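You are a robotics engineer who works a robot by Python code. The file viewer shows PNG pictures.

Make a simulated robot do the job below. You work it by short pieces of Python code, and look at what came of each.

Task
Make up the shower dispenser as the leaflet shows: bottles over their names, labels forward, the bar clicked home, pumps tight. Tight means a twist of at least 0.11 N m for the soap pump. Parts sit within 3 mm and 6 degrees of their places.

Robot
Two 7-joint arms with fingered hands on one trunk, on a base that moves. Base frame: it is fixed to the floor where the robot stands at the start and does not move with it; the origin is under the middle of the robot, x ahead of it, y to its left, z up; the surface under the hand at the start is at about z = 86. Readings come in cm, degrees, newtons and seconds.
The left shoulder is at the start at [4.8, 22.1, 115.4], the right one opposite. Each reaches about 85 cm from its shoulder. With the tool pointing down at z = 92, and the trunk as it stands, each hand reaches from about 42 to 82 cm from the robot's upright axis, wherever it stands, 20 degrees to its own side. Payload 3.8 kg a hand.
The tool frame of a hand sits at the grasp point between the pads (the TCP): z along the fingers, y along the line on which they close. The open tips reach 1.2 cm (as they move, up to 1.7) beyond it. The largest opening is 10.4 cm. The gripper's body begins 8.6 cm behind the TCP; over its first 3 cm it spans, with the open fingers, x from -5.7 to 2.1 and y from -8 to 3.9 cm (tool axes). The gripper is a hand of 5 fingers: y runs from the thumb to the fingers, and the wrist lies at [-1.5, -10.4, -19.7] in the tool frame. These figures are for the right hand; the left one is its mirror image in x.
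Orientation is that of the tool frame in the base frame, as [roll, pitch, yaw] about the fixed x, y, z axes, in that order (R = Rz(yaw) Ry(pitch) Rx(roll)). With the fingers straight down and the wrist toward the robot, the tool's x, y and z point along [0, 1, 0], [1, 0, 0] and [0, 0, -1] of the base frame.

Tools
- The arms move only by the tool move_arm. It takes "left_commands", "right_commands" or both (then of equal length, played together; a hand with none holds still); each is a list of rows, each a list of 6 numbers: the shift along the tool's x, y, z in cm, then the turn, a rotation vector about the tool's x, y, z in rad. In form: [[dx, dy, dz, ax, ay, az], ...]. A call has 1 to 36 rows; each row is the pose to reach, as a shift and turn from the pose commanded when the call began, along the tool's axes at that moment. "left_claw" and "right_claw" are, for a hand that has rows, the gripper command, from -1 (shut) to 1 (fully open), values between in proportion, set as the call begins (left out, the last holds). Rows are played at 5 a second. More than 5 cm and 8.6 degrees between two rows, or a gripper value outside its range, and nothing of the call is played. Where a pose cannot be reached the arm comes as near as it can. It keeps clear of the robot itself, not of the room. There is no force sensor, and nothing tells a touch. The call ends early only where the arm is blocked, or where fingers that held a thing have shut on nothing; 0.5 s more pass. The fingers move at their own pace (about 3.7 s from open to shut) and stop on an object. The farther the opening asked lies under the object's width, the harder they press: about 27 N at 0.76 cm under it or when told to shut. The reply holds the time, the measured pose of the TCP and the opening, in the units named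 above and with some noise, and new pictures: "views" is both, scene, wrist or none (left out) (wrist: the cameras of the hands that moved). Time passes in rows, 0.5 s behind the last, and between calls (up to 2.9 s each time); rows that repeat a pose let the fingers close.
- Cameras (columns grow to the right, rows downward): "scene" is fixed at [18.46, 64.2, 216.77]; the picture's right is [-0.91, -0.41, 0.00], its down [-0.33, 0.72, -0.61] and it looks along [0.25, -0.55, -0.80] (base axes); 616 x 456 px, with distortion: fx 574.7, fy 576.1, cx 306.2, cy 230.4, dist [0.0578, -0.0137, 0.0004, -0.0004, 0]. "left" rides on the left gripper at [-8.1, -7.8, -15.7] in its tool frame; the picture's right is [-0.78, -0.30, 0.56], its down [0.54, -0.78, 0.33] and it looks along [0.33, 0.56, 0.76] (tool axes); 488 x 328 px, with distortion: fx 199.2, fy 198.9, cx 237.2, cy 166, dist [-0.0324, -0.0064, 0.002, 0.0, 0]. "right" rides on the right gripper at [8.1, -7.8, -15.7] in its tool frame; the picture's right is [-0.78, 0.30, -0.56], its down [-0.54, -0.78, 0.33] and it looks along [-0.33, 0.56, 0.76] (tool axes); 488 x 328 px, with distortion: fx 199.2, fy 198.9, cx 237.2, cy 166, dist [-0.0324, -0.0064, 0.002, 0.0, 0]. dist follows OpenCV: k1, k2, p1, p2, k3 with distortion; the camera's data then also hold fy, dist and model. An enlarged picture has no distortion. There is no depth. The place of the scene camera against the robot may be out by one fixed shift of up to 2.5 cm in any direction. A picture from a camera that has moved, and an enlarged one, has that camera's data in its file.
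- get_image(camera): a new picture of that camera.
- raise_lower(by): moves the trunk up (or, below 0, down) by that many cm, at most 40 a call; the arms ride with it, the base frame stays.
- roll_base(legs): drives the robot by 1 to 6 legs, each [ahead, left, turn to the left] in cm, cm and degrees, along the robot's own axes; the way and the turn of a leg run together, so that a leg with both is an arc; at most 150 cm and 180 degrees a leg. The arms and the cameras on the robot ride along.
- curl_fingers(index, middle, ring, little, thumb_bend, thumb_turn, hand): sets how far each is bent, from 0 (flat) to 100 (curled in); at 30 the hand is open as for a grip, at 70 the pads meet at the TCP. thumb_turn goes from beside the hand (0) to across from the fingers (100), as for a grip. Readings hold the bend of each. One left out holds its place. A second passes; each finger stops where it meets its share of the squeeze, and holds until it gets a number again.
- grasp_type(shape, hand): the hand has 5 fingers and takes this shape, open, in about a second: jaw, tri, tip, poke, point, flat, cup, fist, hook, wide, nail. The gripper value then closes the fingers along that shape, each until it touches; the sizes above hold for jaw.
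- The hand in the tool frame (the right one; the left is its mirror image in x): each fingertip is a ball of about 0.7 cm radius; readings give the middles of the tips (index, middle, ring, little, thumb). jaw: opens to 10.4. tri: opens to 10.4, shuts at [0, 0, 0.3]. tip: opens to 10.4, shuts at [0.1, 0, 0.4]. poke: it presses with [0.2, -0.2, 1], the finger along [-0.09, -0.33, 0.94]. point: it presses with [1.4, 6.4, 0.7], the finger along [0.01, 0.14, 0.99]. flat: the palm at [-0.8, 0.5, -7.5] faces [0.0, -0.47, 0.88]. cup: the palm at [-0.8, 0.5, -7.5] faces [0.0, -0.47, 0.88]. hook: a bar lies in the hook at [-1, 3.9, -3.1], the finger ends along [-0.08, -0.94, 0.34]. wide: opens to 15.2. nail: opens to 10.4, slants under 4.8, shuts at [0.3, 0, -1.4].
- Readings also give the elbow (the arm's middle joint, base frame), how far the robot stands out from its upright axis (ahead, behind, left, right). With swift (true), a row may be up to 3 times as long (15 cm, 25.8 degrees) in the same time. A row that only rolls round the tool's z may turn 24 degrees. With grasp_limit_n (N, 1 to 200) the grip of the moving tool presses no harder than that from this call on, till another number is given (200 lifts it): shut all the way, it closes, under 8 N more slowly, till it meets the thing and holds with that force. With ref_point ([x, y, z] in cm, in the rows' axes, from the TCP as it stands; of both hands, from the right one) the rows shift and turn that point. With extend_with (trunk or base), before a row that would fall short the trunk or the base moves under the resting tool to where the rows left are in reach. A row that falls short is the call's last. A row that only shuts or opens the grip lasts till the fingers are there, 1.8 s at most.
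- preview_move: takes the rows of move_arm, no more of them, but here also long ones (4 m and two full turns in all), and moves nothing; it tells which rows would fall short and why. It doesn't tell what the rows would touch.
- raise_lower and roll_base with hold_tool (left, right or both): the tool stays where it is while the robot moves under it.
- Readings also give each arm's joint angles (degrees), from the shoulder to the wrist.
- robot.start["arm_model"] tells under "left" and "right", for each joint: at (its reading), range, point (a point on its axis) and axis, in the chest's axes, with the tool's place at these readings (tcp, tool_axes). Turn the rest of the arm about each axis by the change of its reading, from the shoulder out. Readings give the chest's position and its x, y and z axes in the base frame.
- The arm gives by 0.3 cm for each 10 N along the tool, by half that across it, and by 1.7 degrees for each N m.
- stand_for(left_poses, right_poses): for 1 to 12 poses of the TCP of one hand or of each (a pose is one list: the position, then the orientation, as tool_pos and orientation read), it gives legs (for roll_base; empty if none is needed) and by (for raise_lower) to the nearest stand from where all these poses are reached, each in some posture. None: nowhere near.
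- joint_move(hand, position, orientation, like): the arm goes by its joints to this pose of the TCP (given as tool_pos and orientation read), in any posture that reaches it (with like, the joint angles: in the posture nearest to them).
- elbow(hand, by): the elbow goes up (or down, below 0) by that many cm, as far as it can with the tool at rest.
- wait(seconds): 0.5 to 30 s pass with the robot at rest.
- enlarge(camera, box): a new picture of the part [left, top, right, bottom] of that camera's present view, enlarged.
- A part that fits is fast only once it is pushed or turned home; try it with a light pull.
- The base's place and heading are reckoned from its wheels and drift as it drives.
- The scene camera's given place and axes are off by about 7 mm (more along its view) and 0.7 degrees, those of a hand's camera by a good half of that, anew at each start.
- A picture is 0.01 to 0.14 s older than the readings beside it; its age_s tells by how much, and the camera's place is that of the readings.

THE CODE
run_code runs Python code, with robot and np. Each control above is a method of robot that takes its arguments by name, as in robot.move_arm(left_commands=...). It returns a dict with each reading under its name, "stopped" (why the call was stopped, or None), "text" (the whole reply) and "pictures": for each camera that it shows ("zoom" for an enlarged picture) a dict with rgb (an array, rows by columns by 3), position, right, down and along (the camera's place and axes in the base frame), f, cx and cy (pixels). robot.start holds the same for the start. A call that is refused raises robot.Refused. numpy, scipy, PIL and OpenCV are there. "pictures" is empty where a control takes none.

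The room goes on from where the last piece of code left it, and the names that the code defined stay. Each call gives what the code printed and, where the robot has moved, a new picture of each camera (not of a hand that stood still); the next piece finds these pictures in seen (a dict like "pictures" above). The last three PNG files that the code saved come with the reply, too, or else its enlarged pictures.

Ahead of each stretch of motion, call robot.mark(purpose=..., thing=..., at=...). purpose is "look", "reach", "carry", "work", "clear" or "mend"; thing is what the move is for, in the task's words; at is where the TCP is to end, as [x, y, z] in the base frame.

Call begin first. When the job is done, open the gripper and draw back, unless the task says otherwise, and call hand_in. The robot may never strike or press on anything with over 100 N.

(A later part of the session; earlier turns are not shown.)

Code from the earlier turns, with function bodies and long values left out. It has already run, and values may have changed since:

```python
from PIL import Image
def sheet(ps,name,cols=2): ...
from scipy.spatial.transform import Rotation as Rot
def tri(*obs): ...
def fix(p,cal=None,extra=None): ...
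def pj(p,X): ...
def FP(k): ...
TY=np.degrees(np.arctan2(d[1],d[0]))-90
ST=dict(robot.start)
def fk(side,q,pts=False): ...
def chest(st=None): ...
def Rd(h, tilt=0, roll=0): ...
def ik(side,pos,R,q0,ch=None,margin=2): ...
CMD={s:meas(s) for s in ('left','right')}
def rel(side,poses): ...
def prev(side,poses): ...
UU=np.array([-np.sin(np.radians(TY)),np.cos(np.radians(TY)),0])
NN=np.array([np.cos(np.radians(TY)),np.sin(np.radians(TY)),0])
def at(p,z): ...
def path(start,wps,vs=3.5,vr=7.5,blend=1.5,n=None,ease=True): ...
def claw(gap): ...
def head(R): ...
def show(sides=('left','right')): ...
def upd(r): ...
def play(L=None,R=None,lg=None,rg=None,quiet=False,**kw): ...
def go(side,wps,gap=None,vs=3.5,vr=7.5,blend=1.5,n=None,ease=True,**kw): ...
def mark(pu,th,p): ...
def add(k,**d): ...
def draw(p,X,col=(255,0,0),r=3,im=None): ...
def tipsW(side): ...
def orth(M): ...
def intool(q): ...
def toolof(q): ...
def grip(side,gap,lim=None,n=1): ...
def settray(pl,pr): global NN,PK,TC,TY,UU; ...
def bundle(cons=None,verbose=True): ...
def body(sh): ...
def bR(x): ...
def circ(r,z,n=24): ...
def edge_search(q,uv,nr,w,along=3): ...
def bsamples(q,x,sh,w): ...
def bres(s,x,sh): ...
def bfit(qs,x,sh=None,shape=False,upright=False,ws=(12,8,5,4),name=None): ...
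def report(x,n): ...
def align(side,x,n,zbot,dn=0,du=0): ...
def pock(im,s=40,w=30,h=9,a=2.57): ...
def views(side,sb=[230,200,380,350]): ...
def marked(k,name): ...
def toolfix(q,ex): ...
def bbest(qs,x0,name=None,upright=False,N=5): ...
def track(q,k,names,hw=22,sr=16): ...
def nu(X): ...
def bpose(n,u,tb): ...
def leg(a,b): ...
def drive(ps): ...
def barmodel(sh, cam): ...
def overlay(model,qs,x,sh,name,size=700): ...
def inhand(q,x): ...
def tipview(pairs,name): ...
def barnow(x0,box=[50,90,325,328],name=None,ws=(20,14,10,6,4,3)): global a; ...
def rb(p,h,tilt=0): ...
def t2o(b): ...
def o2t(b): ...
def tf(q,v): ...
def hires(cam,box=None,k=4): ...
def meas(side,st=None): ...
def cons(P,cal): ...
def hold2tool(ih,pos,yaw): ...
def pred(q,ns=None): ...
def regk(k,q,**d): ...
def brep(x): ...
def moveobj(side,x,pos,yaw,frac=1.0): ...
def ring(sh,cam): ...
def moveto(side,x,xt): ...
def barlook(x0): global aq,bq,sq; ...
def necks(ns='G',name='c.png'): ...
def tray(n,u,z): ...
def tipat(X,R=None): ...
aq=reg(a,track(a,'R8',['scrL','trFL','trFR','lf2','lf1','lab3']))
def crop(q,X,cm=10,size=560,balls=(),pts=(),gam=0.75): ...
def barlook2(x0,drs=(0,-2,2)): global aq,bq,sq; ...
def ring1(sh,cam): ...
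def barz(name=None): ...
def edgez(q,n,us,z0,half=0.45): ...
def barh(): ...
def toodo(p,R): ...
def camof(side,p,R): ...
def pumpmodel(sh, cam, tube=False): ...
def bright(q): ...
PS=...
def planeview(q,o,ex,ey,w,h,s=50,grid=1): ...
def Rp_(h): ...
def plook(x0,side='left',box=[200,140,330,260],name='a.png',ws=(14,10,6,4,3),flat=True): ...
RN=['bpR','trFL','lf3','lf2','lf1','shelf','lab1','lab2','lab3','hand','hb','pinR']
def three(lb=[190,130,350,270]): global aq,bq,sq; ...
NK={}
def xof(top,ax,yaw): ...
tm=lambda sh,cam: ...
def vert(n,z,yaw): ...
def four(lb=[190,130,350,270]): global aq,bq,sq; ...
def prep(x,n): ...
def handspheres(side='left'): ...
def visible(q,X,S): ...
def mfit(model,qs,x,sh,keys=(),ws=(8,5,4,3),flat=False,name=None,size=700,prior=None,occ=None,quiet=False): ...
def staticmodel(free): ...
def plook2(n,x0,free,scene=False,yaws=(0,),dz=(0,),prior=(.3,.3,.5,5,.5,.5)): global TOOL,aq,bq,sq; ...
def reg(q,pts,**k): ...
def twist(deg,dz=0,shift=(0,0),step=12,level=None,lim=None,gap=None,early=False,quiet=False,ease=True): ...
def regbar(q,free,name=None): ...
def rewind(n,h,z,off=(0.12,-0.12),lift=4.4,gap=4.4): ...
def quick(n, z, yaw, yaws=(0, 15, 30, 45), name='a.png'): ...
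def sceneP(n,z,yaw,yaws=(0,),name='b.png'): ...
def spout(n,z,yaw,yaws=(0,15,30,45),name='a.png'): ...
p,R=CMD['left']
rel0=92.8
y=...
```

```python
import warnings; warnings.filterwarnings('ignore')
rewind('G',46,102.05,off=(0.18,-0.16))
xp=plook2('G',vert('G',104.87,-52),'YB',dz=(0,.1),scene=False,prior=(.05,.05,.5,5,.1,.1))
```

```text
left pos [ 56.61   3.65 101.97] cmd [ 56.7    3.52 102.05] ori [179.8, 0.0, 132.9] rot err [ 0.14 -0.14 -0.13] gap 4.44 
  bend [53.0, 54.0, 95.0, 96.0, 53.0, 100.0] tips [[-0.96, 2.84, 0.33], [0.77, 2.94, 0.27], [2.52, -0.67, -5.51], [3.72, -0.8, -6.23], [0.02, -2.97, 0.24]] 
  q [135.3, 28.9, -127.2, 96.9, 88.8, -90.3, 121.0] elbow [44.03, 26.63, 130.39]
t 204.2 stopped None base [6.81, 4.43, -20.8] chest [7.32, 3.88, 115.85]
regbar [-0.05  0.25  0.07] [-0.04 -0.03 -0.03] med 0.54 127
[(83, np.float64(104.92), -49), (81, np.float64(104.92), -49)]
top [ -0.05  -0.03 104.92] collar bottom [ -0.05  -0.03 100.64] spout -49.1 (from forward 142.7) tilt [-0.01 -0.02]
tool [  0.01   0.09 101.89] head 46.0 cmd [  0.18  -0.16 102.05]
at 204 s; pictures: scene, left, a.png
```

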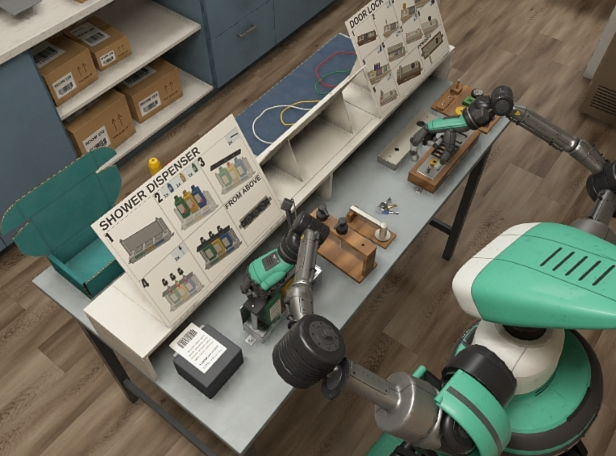

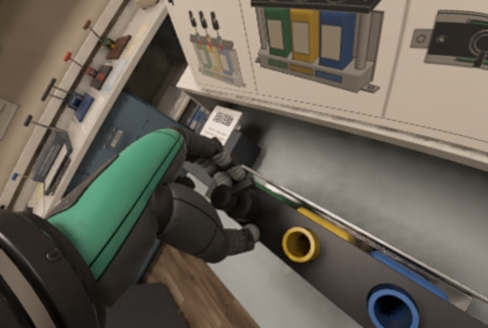

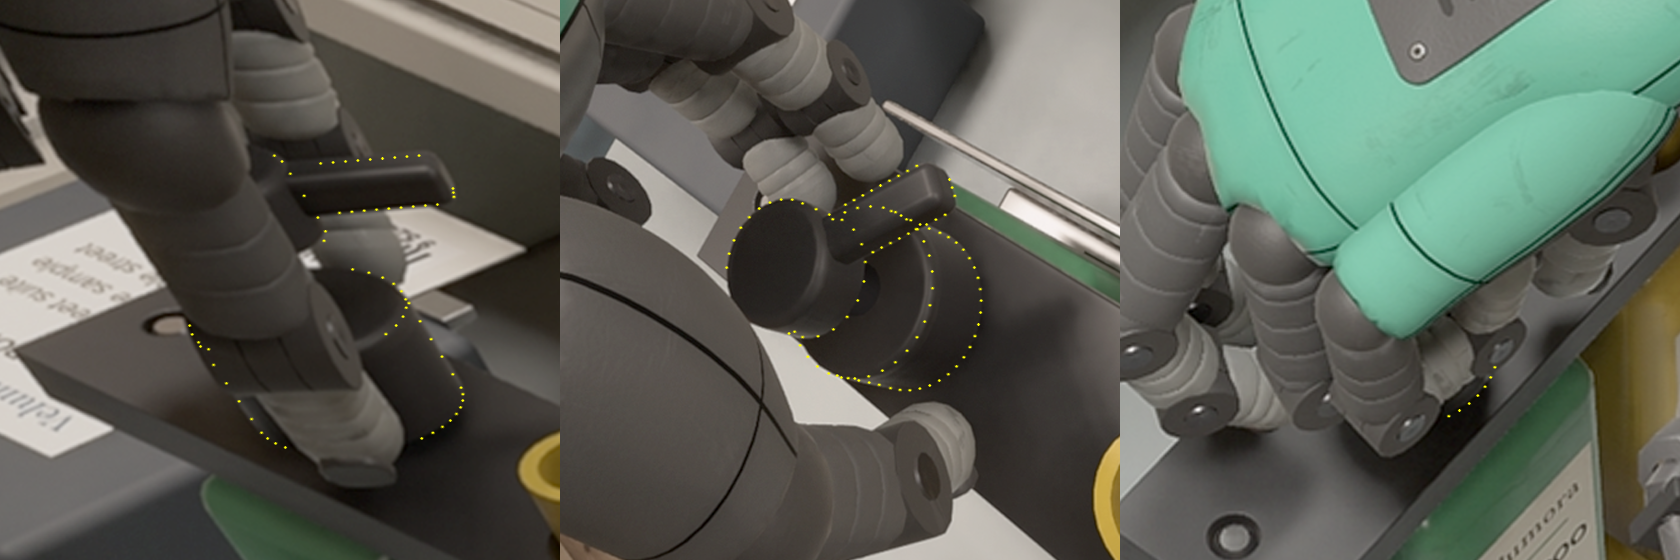

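```python
import inspect
print(meas('left'))
print(CMD['left'])
```

```text
(array([ 56.61,   3.65, 101.97]), array([[-0.72,  0.7 ,  0.  ],
       [ 0.7 ,  0.72,  0.  ],
       [-0.  ,  0.  , -1.  ]]))
(array([ 56.7 ,   3.52, 102.05]), array([[-0.72,  0.69,  0.  ],
       [ 0.69,  0.72,  0.  ],
       [-0.  ,  0.  , -1.  ]]))
at 204 s; pictures: none, as the robot has not moved
```

```python
s=robot.get_image(camera='scene')
Image.fromarray(s['pictures']['scene']['rgb']).resize((1232,912),Image.LANCZOS).save('a.png')
s=robot.get_image(camera='left')
Image.fromarray(s['pictures']['left']['rgb']).resize((976,656),Image.LANCZOS).save('b.png')
import os
print([f for f in os.listdir('.') if f.endswith('png')])
print(os.getcwd())
```

```text
['a.png', 'c.png', 'b.png']
/workdir/runs/start0
at 204 s; pictures: a.png, b.png
```

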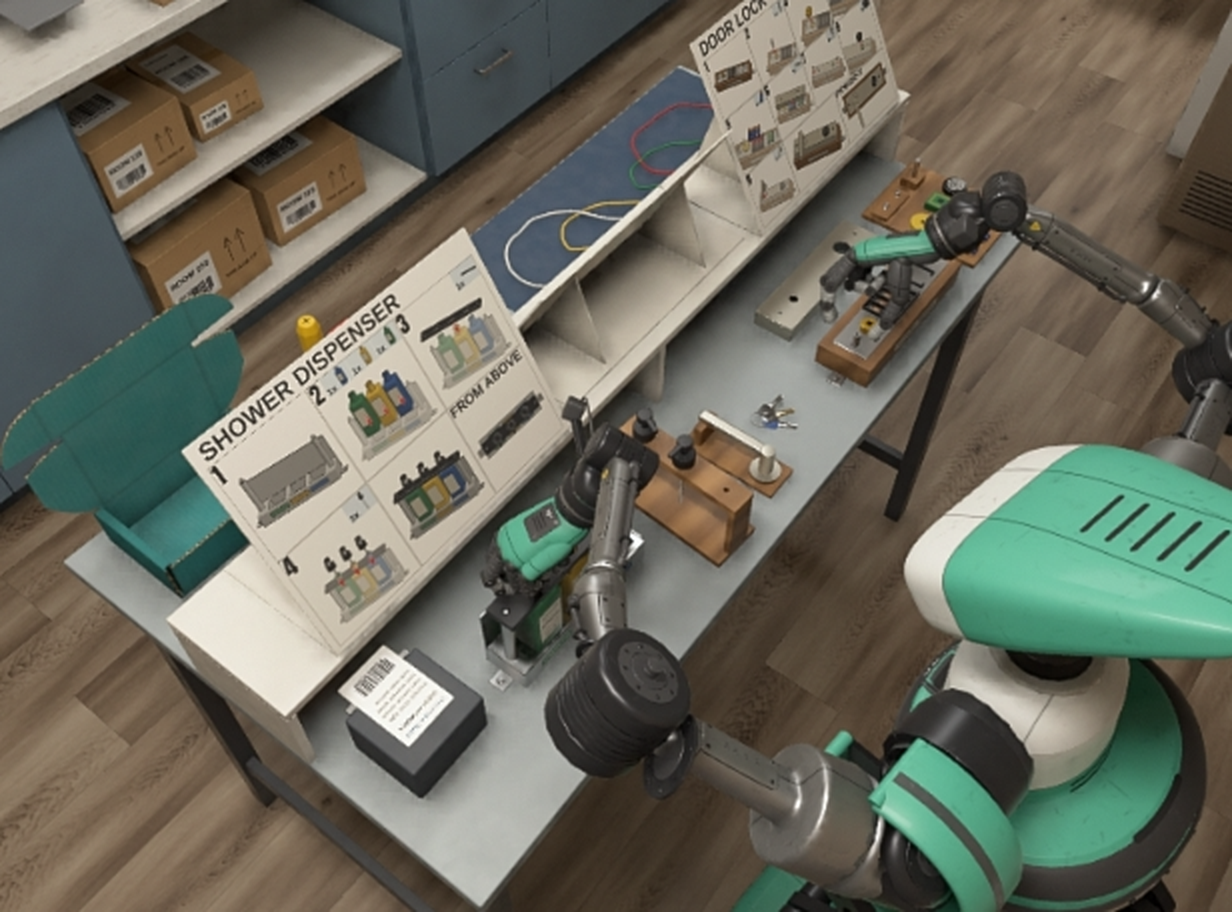

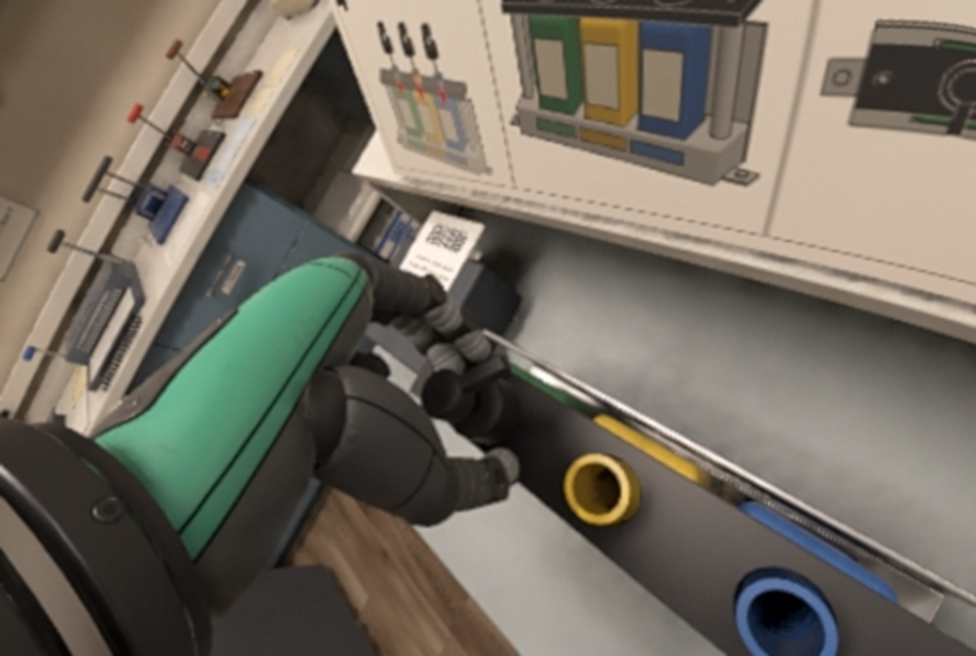

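```python
mark('work','soap pump on the shampoo bottle',CMD['left'][0])
grip('left',0,12)
y,rel0=quick('G',104.9,-49,(0,),name='b.png')
twist(-48,dz=-0.05,step=13)
y,rel1=quick('G',104.87,y-48)
```

```text
left pos [ 56.63   3.66 101.95] cmd [ 56.7    3.52 102.05] ori [179.8, 0.0, 132.9] rot err [ 0.14 -0.14 -0.13] gap 2.53 
  bend [61.0, 61.0, 98.0, 100.0, 60.0, 100.0] tips [[-0.93, 1.74, 0.4], [0.89, 1.88, 0.33], [2.5, -0.72, -6.01], [3.59, -0.72, -6.68], [-0.03, -1.85, 0.27]] 
  q [135.3, 28.9, -127.2, 97.0, 88.8, -90.3, 121.0] elbow [44.03, 26.63, 130.39]
t 205.9 stopped None base [6.81, 4.43, -20.8] chest [7.34, 3.89, 115.85]
[(46, -49)] spout -49.3 from forward 142.4, to hand -95.3, hand 45.9 in hand [ 0.04  0.01 -3.1 ]
left pos [ 56.59   3.54 101.98] cmd [ 56.7    3.52 102.  ] ori [180.0, -0.3, 85.1] rot err [ 0.3  -0.01  0.07] gap 2.46 
  bend [62.0, 61.0, 100.0, 100.0, 61.0, 100.0] tips [[-0.93, 1.74, 0.4], [0.89, 1.88, 0.33], [2.52, -0.39, -6.72], [3.69, -0.63, -7.12], [-0.1, -1.98, 0.3]] 
  q [136.8, 47.8, -125.2, 111.5, 74.8, -67.7, 80.5] elbow [42.35, 35.93, 127.6]
t 207.5 stopped None base [6.81, 4.43, -20.8] chest [7.32, 3.88, 115.88]
[(39, -97), (26, -75), (24, -58), (23, -82)] spout -96.9 from forward 94.9, to hand -94.9, hand -2.0 in hand [ 0.08  0.05 -2.97]
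at 207 s; pictures: scene, left, b.png, a.png
```

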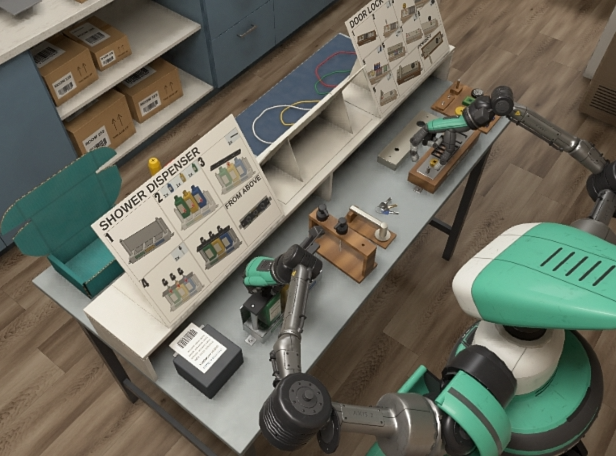

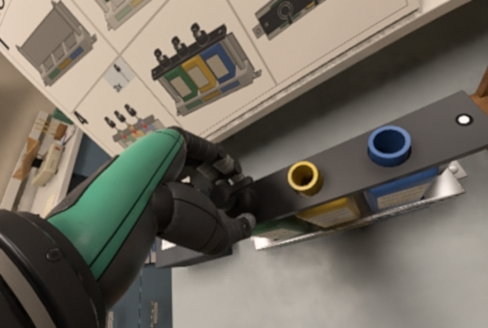

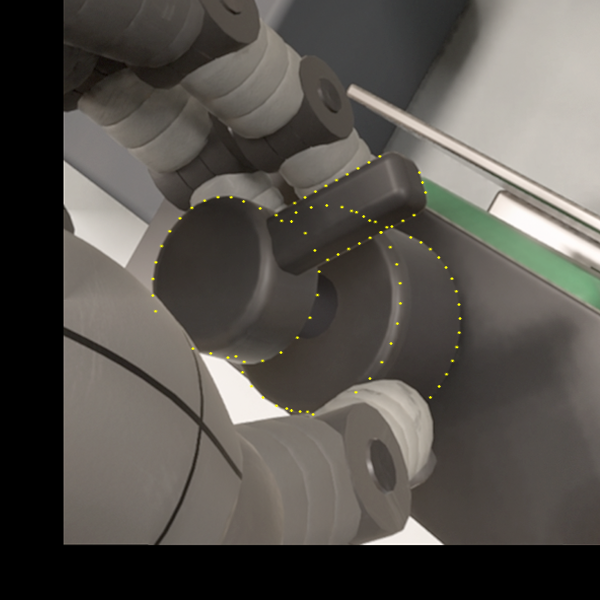

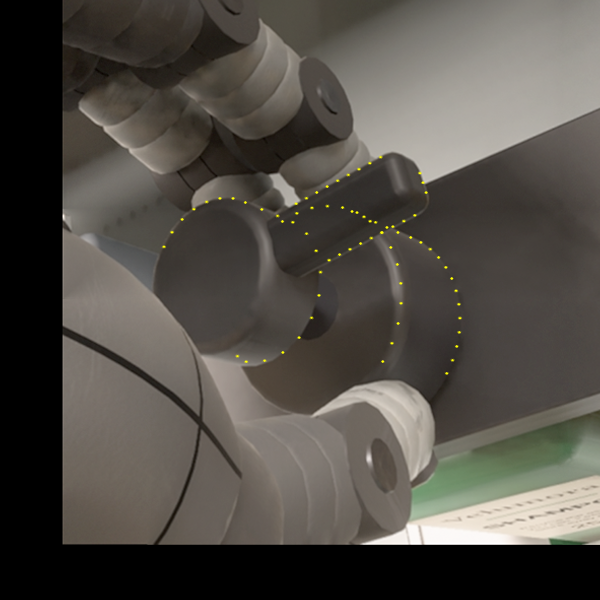

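```python
twist(-50,dz=-0.05,step=13)
y,rel1=quick('G',104.83,y-50)
```

```text
left pos [ 56.62   3.67 101.79] cmd [ 56.7    3.52 101.95] ori [179.8, 0.0, 35.0] rot err [-0.16 -0.12 -0.03] gap 2.49 
  bend [62.0, 61.0, 100.0, 100.0, 60.0, 100.0] tips [[-0.93, 1.74, 0.4], [0.94, 1.86, 0.39], [2.52, -0.39, -6.72], [3.69, -0.63, -7.12], [-0.02, -2.0, 0.31]] 
  q [130.7, 59.2, -119.8, 105.1, 100.2, -48.5, 8.8] elbow [41.68, 40.16, 123.48]
t 208.9 stopped None base [6.81, 4.43, -20.8] chest [7.35, 3.88, 115.83]
[(41, -149), (29, -136), (27, -114), (26, -103)] spout -148.9 from forward 42.8, to hand -97.0, hand -51.9 in hand [ 0.11  0.01 -3.04]
at 209 s; pictures: scene, left, a.png
```

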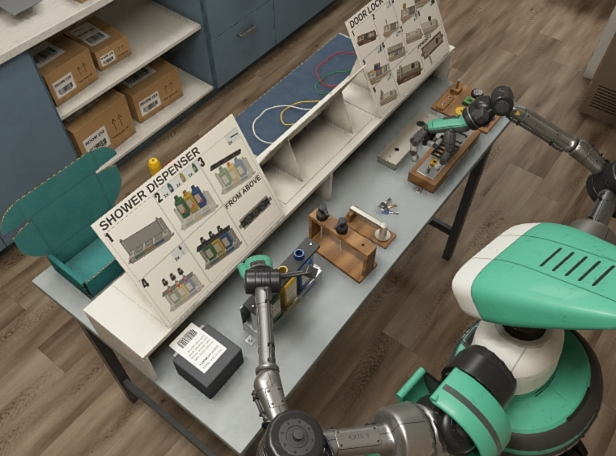

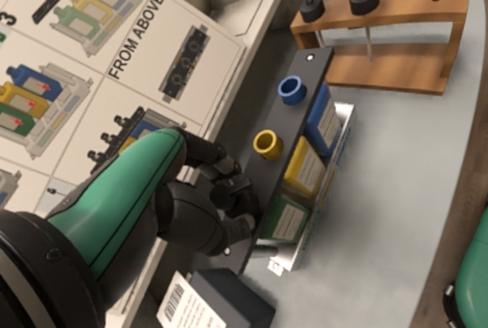

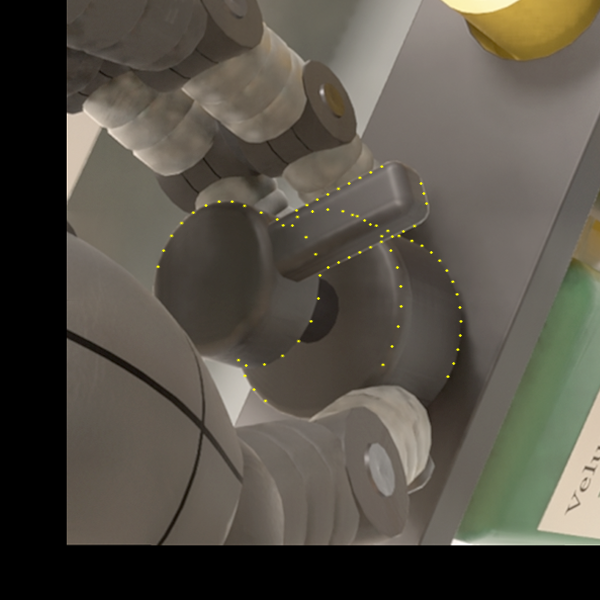

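```python
twist(-43,dz=-0.03,step=13)
y,rel1=quick('G',104.8,y-43)
```

```text
left pos [ 56.59   3.68 101.77] cmd [ 56.7    3.52 101.92] ori [179.9, 0.0, -7.8] rot err [-0.1   0.01  0.17] gap 2.41 
  bend [62.0, 61.0, 100.0, 100.0, 61.0, 100.0] tips [[-0.83, 1.83, 0.35], [0.94, 1.86, 0.39], [2.52, -0.39, -6.72], [3.69, -0.63, -7.12], [-0.02, -2.0, 0.31]] 
  q [117.0, 53.4, -106.7, 85.2, 130.4, -65.7, -53.5] elbow [44.26, 37.01, 120.94]
t 210.2 stopped None base [6.81, 4.43, -20.8] chest [7.54, 3.87, 115.84]
[(42, -191), (31, -161), (31, -157), (29, -179)] spout -191.4 from forward 0.4, to hand -96.5, hand -94.9 in hand [ 0.09 -0.03 -3.05]
at 210 s; pictures: scene, left, a.png
```

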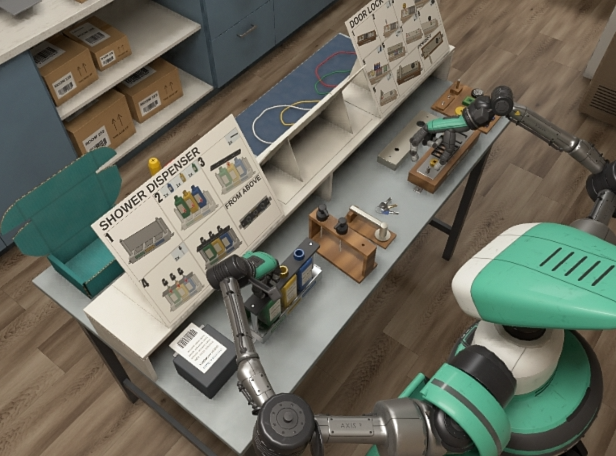

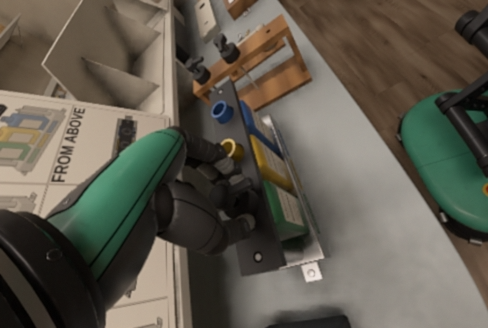

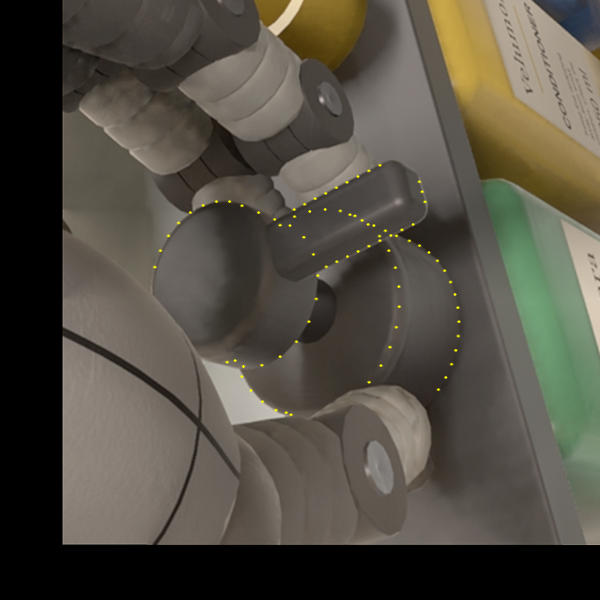

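```python
twist(-18,dz=-0.01,step=9)
y,rel1=quick('G',104.8,y-18,(0,8,16))
```

```text
left pos [ 56.59   3.68 101.76] cmd [ 56.7    3.52 101.91] ori [179.8, -0.1, -25.9] rot err [-0.22 -0.01  0.07] gap 2.39 
  bend [62.0, 61.0, 100.0, 100.0, 61.0, 100.0] tips [[-0.91, 1.84, 0.36], [0.94, 1.86, 0.39], [2.52, -0.39, -6.72], [3.69, -0.63, -7.12], [-0.02, -2.0, 0.31]] 
  q [112.3, 47.5, -102.0, 74.8, 134.7, -78.5, -72.0] elbow [45.77, 33.92, 120.13]
t 211.1 stopped None base [6.81, 4.43, -20.8] chest [7.52, 3.86, 115.84]
[(40, -209), (40, -209), (24, -199)] spout -208.8 from forward -17.0, to hand -95.9, hand -112.9 in hand [ 0.01 -0.09 -3.14]
at 211 s; pictures: scene, left, a.png
```

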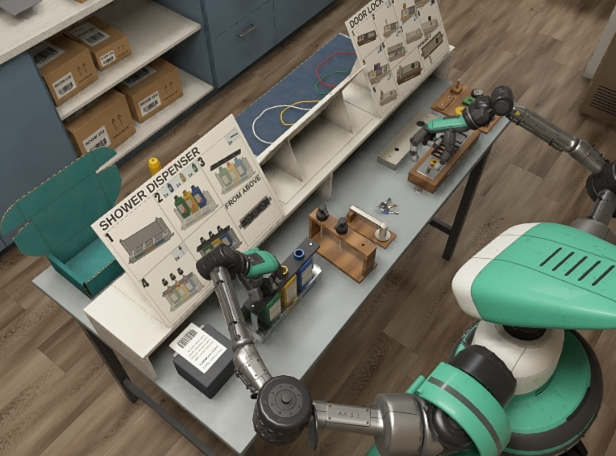

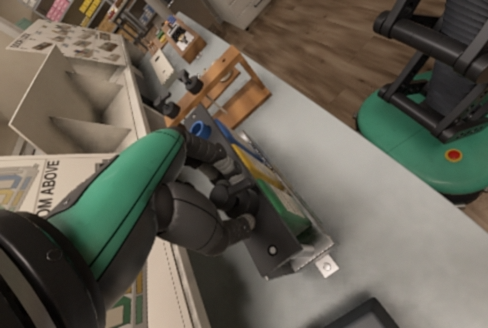

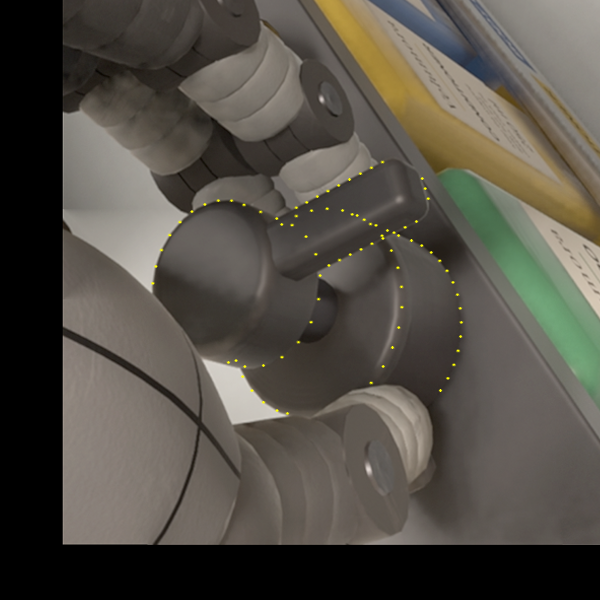

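```python
p,R=CMD['left']
ps=[(p,Rot.from_euler('z',-d,degrees=True).as_matrix()@R) for d in range(10,101,10)]
r=prev('left',ps)
print([ (j['range']) for j in robot.start['arm_model']['left']['joints']] if 'joints' in robot.start['arm_model']['left'] else robot.start['arm_model']['left'].keys())
x=sceneP('G',104.8,-209)
```

```text
dict_keys(['at', 'range', 'point', 'axis', 'slides', 'tcp', 'tool_axes'])
scene [(63, -208)] top [  0.04  -0.17 104.78] collar bottom [  0.04  -0.17 100.5 ] spout -208.5 (from forward -16.7) tilt [-0. -0.]
at 211 s; pictures: scene, b.png
```

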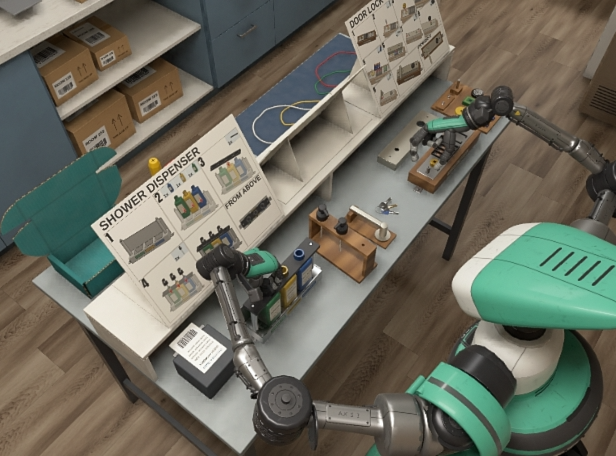

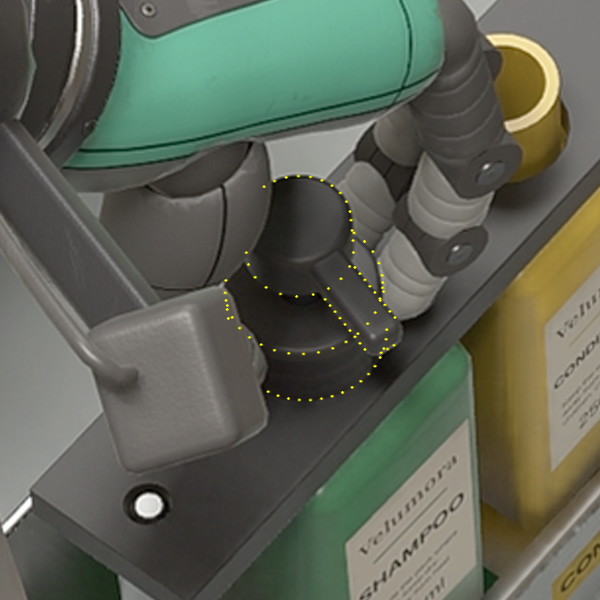

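```python
a=hires('right',[0,0,488,328],2); b=hires('left',[0,0,488,328],2); s=hires('scene',[60,90,320,340],4)
Image.fromarray(a['rgb']).save('a.png'); Image.fromarray(b['rgb']).save('b.png'); Image.fromarray(s['rgb']).save('c.png')
print(a['rgb'].shape,b['rgb'].shape,s['rgb'].shape)
```

```text
(811, 1204, 3) (811, 1204, 3) (994, 1032, 3)
at 211 s; pictures: a.png, b.png, c.png
```

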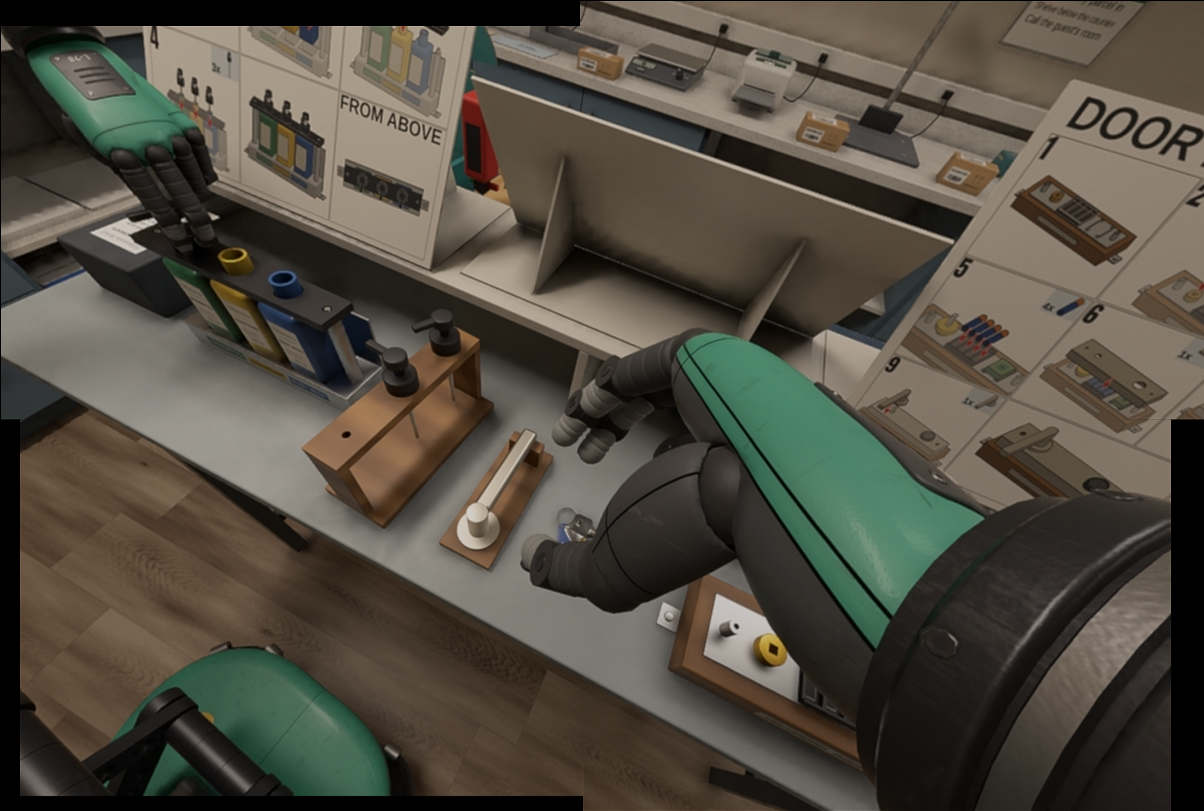

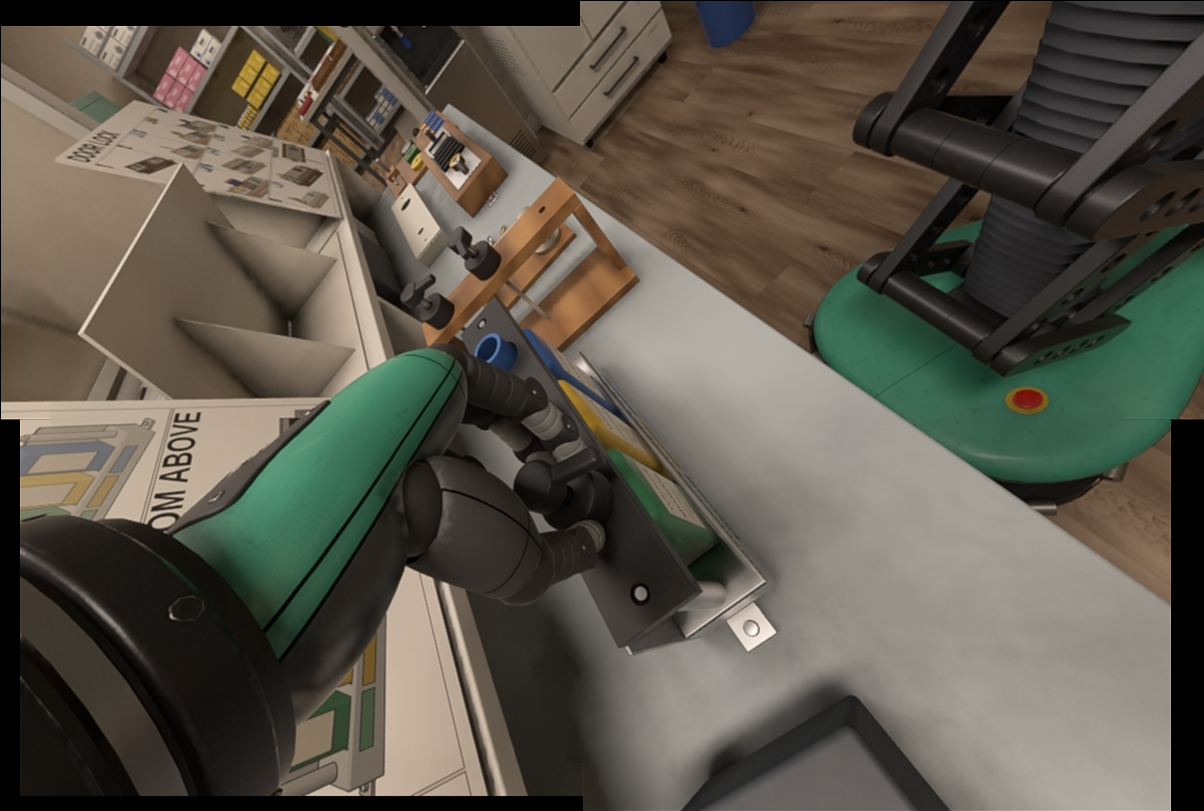

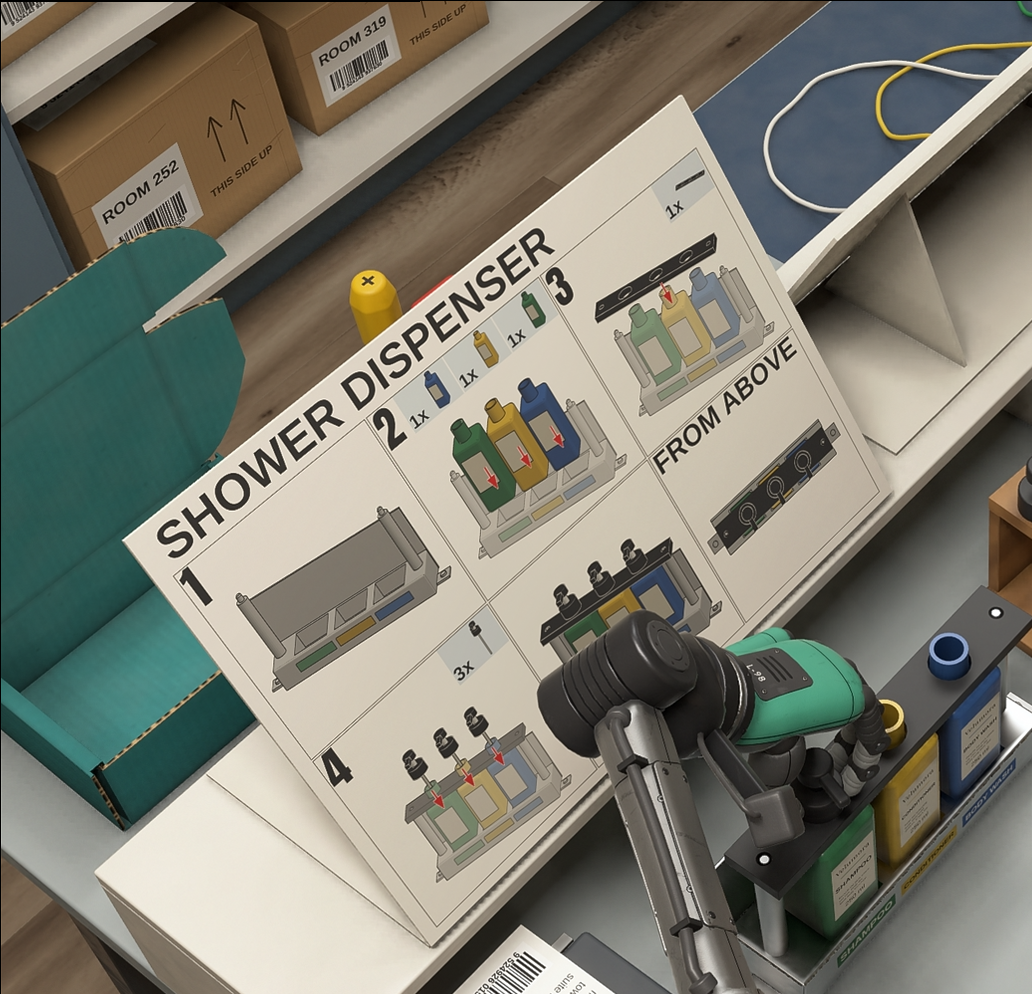

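```python
A=fix(a); S=fix(s)
for nm,o in dict(br=((A,431,268),(S,891,492)),F=((A,342,95),(S,654,461)),E=((A,440,146),(S,797,350)),four=((A,154,38),(S,338,768))).items():
    X,e=tri(*o); print(nm,X,nu(X-at(NK['G'],0)),e)
```

```text
br [ 63.74 -19.78 100.17] [ 11.82 -21.53 100.17] [0.24, 0.24]
F [ 72.97  -7.44 111.87] [ 18.34  -7.57 111.87] [0.18, 0.18]
E [ 69.86 -19.68 110.89] [ 17.79 -20.19 110.89] [0.02, 0.02]
four [ 77.77  18.45 110.96] [ 17.76  18.75 110.96] [0.05, 0.05]
at 211 s; pictures: none, as the robot has not moved
```

```python
twist(-48,dz=-0.03,step=13)
y,rel1=quick('G',104.76,y-48)
x=sceneP('G',104.76,y)
```

```text
left pos [ 56.58   3.65 101.87] cmd [ 56.7    3.52 101.88] ori [179.9, -0.1, -73.4] rot err [-0.13  0.06  0.57] gap 2.35 
  bend [62.0, 62.0, 100.0, 100.0, 61.0, 100.0] tips [[-0.91, 1.84, 0.36], [0.98, 1.79, 0.3], [2.52, -0.39, -6.72], [3.69, -0.63, -7.12], [-0.25, -2.04, 0.36]] 
  q [108.1, 26.9, -100.5, 47.0, 133.5, -111.0, -116.6] elbow [48.11, 23.74, 120.34]
t 212.6 stopped None base [6.81, 4.43, -20.8] chest [7.54, 3.87, 115.87]
[(51, -248), (36, -220), (35, -264), (35, -226)] spout -247.6 from forward -55.8, to hand -87.1, hand -160.5 in hand [ 0.   -0.03 -2.98]
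scene [(76, -246)] top [ -0.12  -0.02 105.01] collar bottom [ -0.12  -0.02 100.72] spout -245.6 (from forward -53.9) tilt [-0. -0.]
at 213 s; pictures: scene, left, a.png, b.png
```

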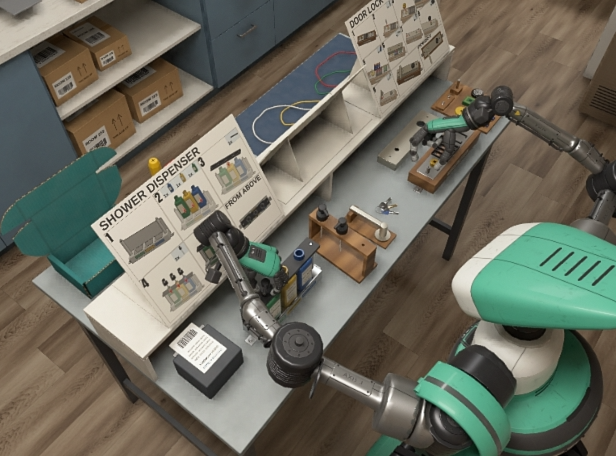

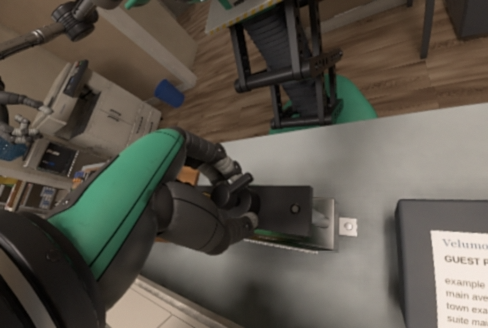

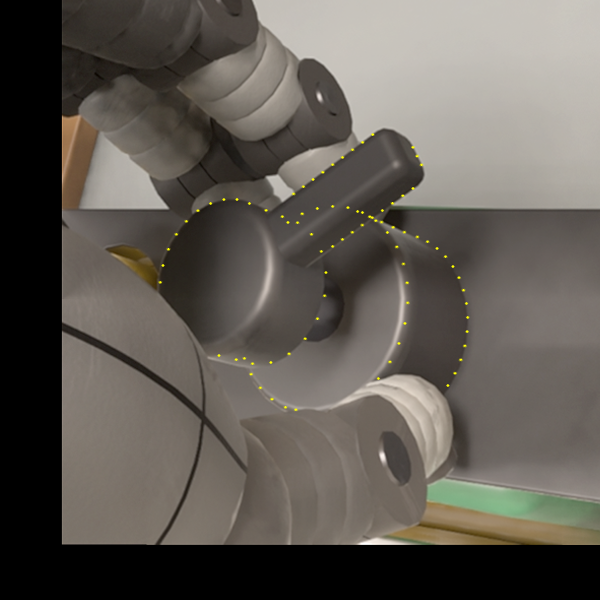

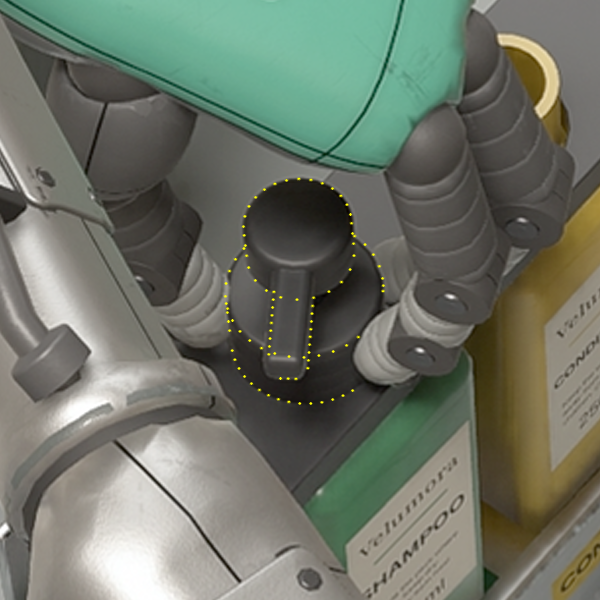

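```python
s=robot.get_image(camera='left'); print([k for k in s.keys()]); print(s['text'][:1500])
```

```text
['stopped', 'text', 'taken', 'pictures']
taken
at 213 s; pictures: none, as the robot has not moved
```

```python
def lag(n=12):
    E=[];P=[]
    for i in range(n):
        q=hires('left',[220,160,260,200],2); p,R=toolof(q); E.append(np.degrees(Rot.from_matrix(R@CMD['left'][1].T).as_rotvec())); P.append(p-CMD['left'][0])
    E=np.array(E);P=np.array(P); print('rot lag',E.mean(0),'sd',E.std(0),'pos',nu(P.mean(0)),'sd',P.std(0)); return E.mean(0)
lag()
```

```text
rot lag [-0.36  0.14  0.51] sd [0. 0. 0.] pos [-0.13  0.17 -0.01] sd [0. 0. 0.]
at 213 s; pictures: 1611_zoom.png, 1612_zoom.png, 1613_zoom.png
```

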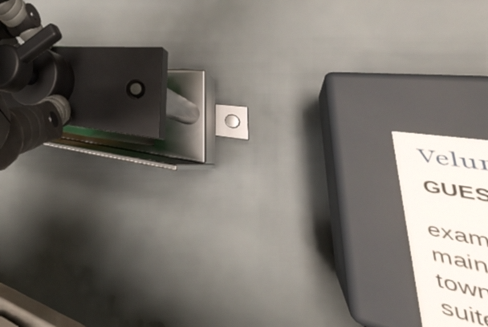

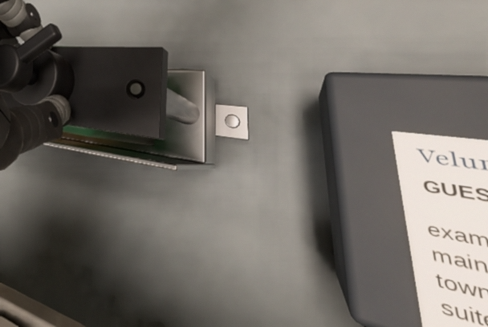

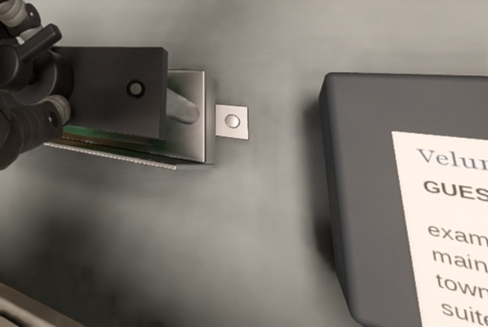

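```python
twist(-13,dz=0,step=7)
y,rel1=quick('G',104.8,y-3,(0,-8))
x=sceneP('G',104.8,y)
lag(1)
```

```text
left pos [ 56.71   3.67 101.68] cmd [ 56.7    3.52 101.88] ori [-179.9, -0.1, -86.5] rot err [-0.09 -0.11  0.47] gap 2.52 
  bend [62.0, 62.0, 100.0, 100.0, 60.0, 100.0] tips [[-0.91, 1.84, 0.36], [0.98, 1.79, 0.3], [2.52, -0.39, -6.72], [3.69, -0.63, -7.12], [-0.19, -2.01, 0.24]] 
  q [112.2, 20.7, -113.3, 41.7, 138.9, -115.1, -132.4] elbow [47.4, 20.47, 121.11]
t 213.7 stopped None base [6.81, 4.43, -20.8] chest [7.54, 3.86, 115.82]
[(48, -259), (37, -248)] spout -259.2 from forward -67.4, to hand -85.6, hand -173.6 in hand [ 0.02 -0.05 -3.06]
scene [(20, -259)] top [  0.     0.   104.58] collar bottom [  0.    0.  100.3] spout -258.8 (from forward -67.1) tilt [-0. -0.]
rot lag [-0.31 -0.05  0.45] sd [0. 0. 0.] pos [-0.07  0.24 -0.15] sd [0. 0. 0.]
at 214 s; pictures: scene, left, a.png, b.png
```

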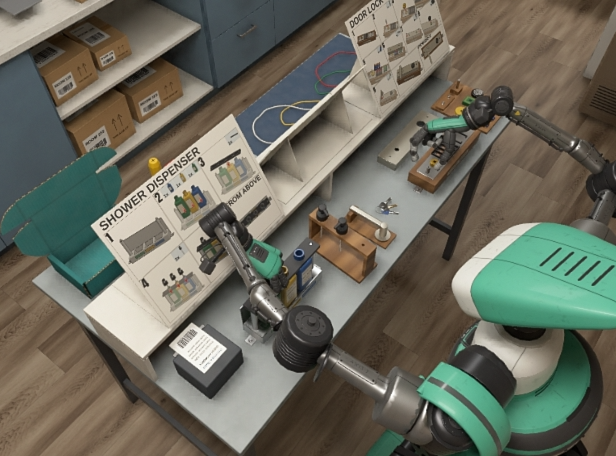

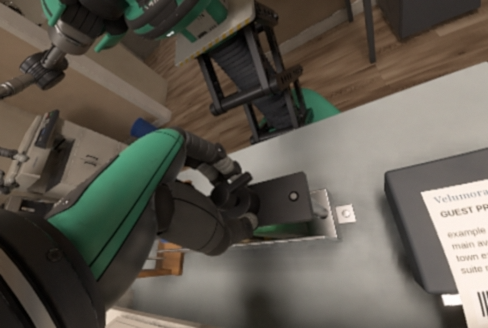

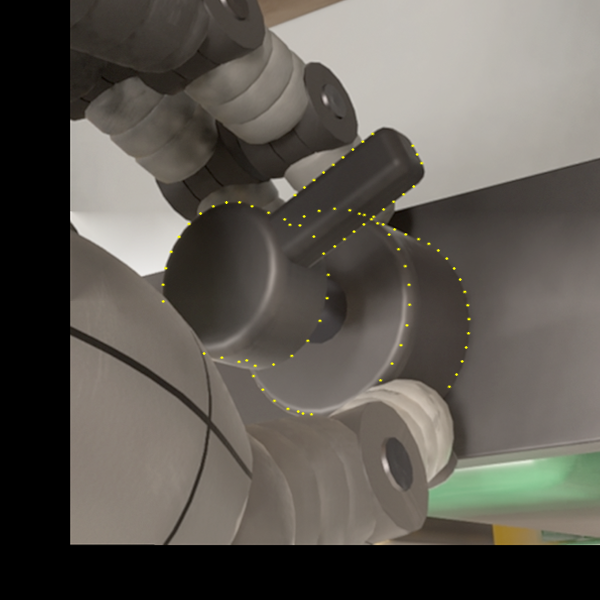

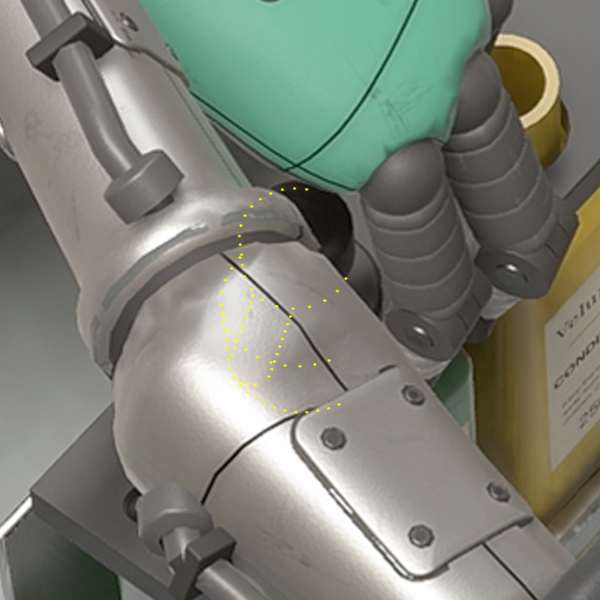

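```python
p,R=CMD['left']
ps=[(p,Rot.from_euler('z',-d,degrees=True).as_matrix()@R) for d in (5,10,15,20,25)]
print(prev('left',ps))
```

```text
every row is in reach
left fingertips at the last pose, as now bent (base frame): [[63.1, 4.6, 101.4], [62.5, 3.0, 101.5], [63.9, 0.6, 108.4], [63.6, -0.5, 108.9], [66.4, 2.6, 101.5]]
at 214 s; pictures: scene
```

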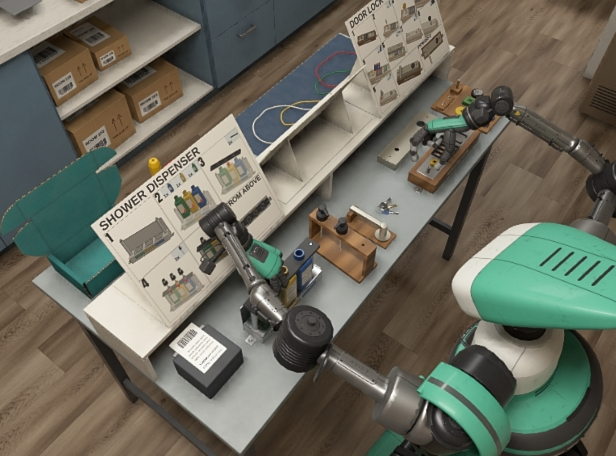

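```python
twist(-20,dz=0,step=7)
y,rel1=quick('G',104.8,y-3,(0,-8,-16))
lag(1)
a=hires('right',[25,40,125,150],6); Image.fromarray(bright(a)['rgb']).save('b.png')
```

```text
left pos [ 56.49   3.44 101.82] cmd [ 56.7    3.52 101.88] ori [-179.8, -0.1, -106.6] rot err [-0.14 -0.17  0.37] gap 2.41 
  bend [61.0, 65.0, 100.0, 100.0, 60.0, 100.0] tips [[-0.73, 2.01, 0.41], [0.97, 1.51, 0.34], [2.52, -0.39, -6.72], [3.69, -0.63, -7.12], [-0.12, -2.03, 0.32]] 
  q [120.6, 8.8, -145.2, 39.4, 156.5, -115.5, -160.1] elbow [45.74, 16.06, 124.72]
t 214.9 stopped None base [6.81, 4.42, -20.8] chest [7.47, 3.78, 115.83]
[(56, -259), (44, -278), (40, -274)] spout -259.5 from forward -67.7, to hand -65.8, hand 166.4 in hand [-0.39 -0.18 -3.2 ]
rot lag [-0.16 -0.13  0.35] sd [0. 0. 0.] pos [-0.21 -0.05 -0.11] sd [0. 0. 0.]
at 215 s; pictures: scene, left, a.png, b.png
```

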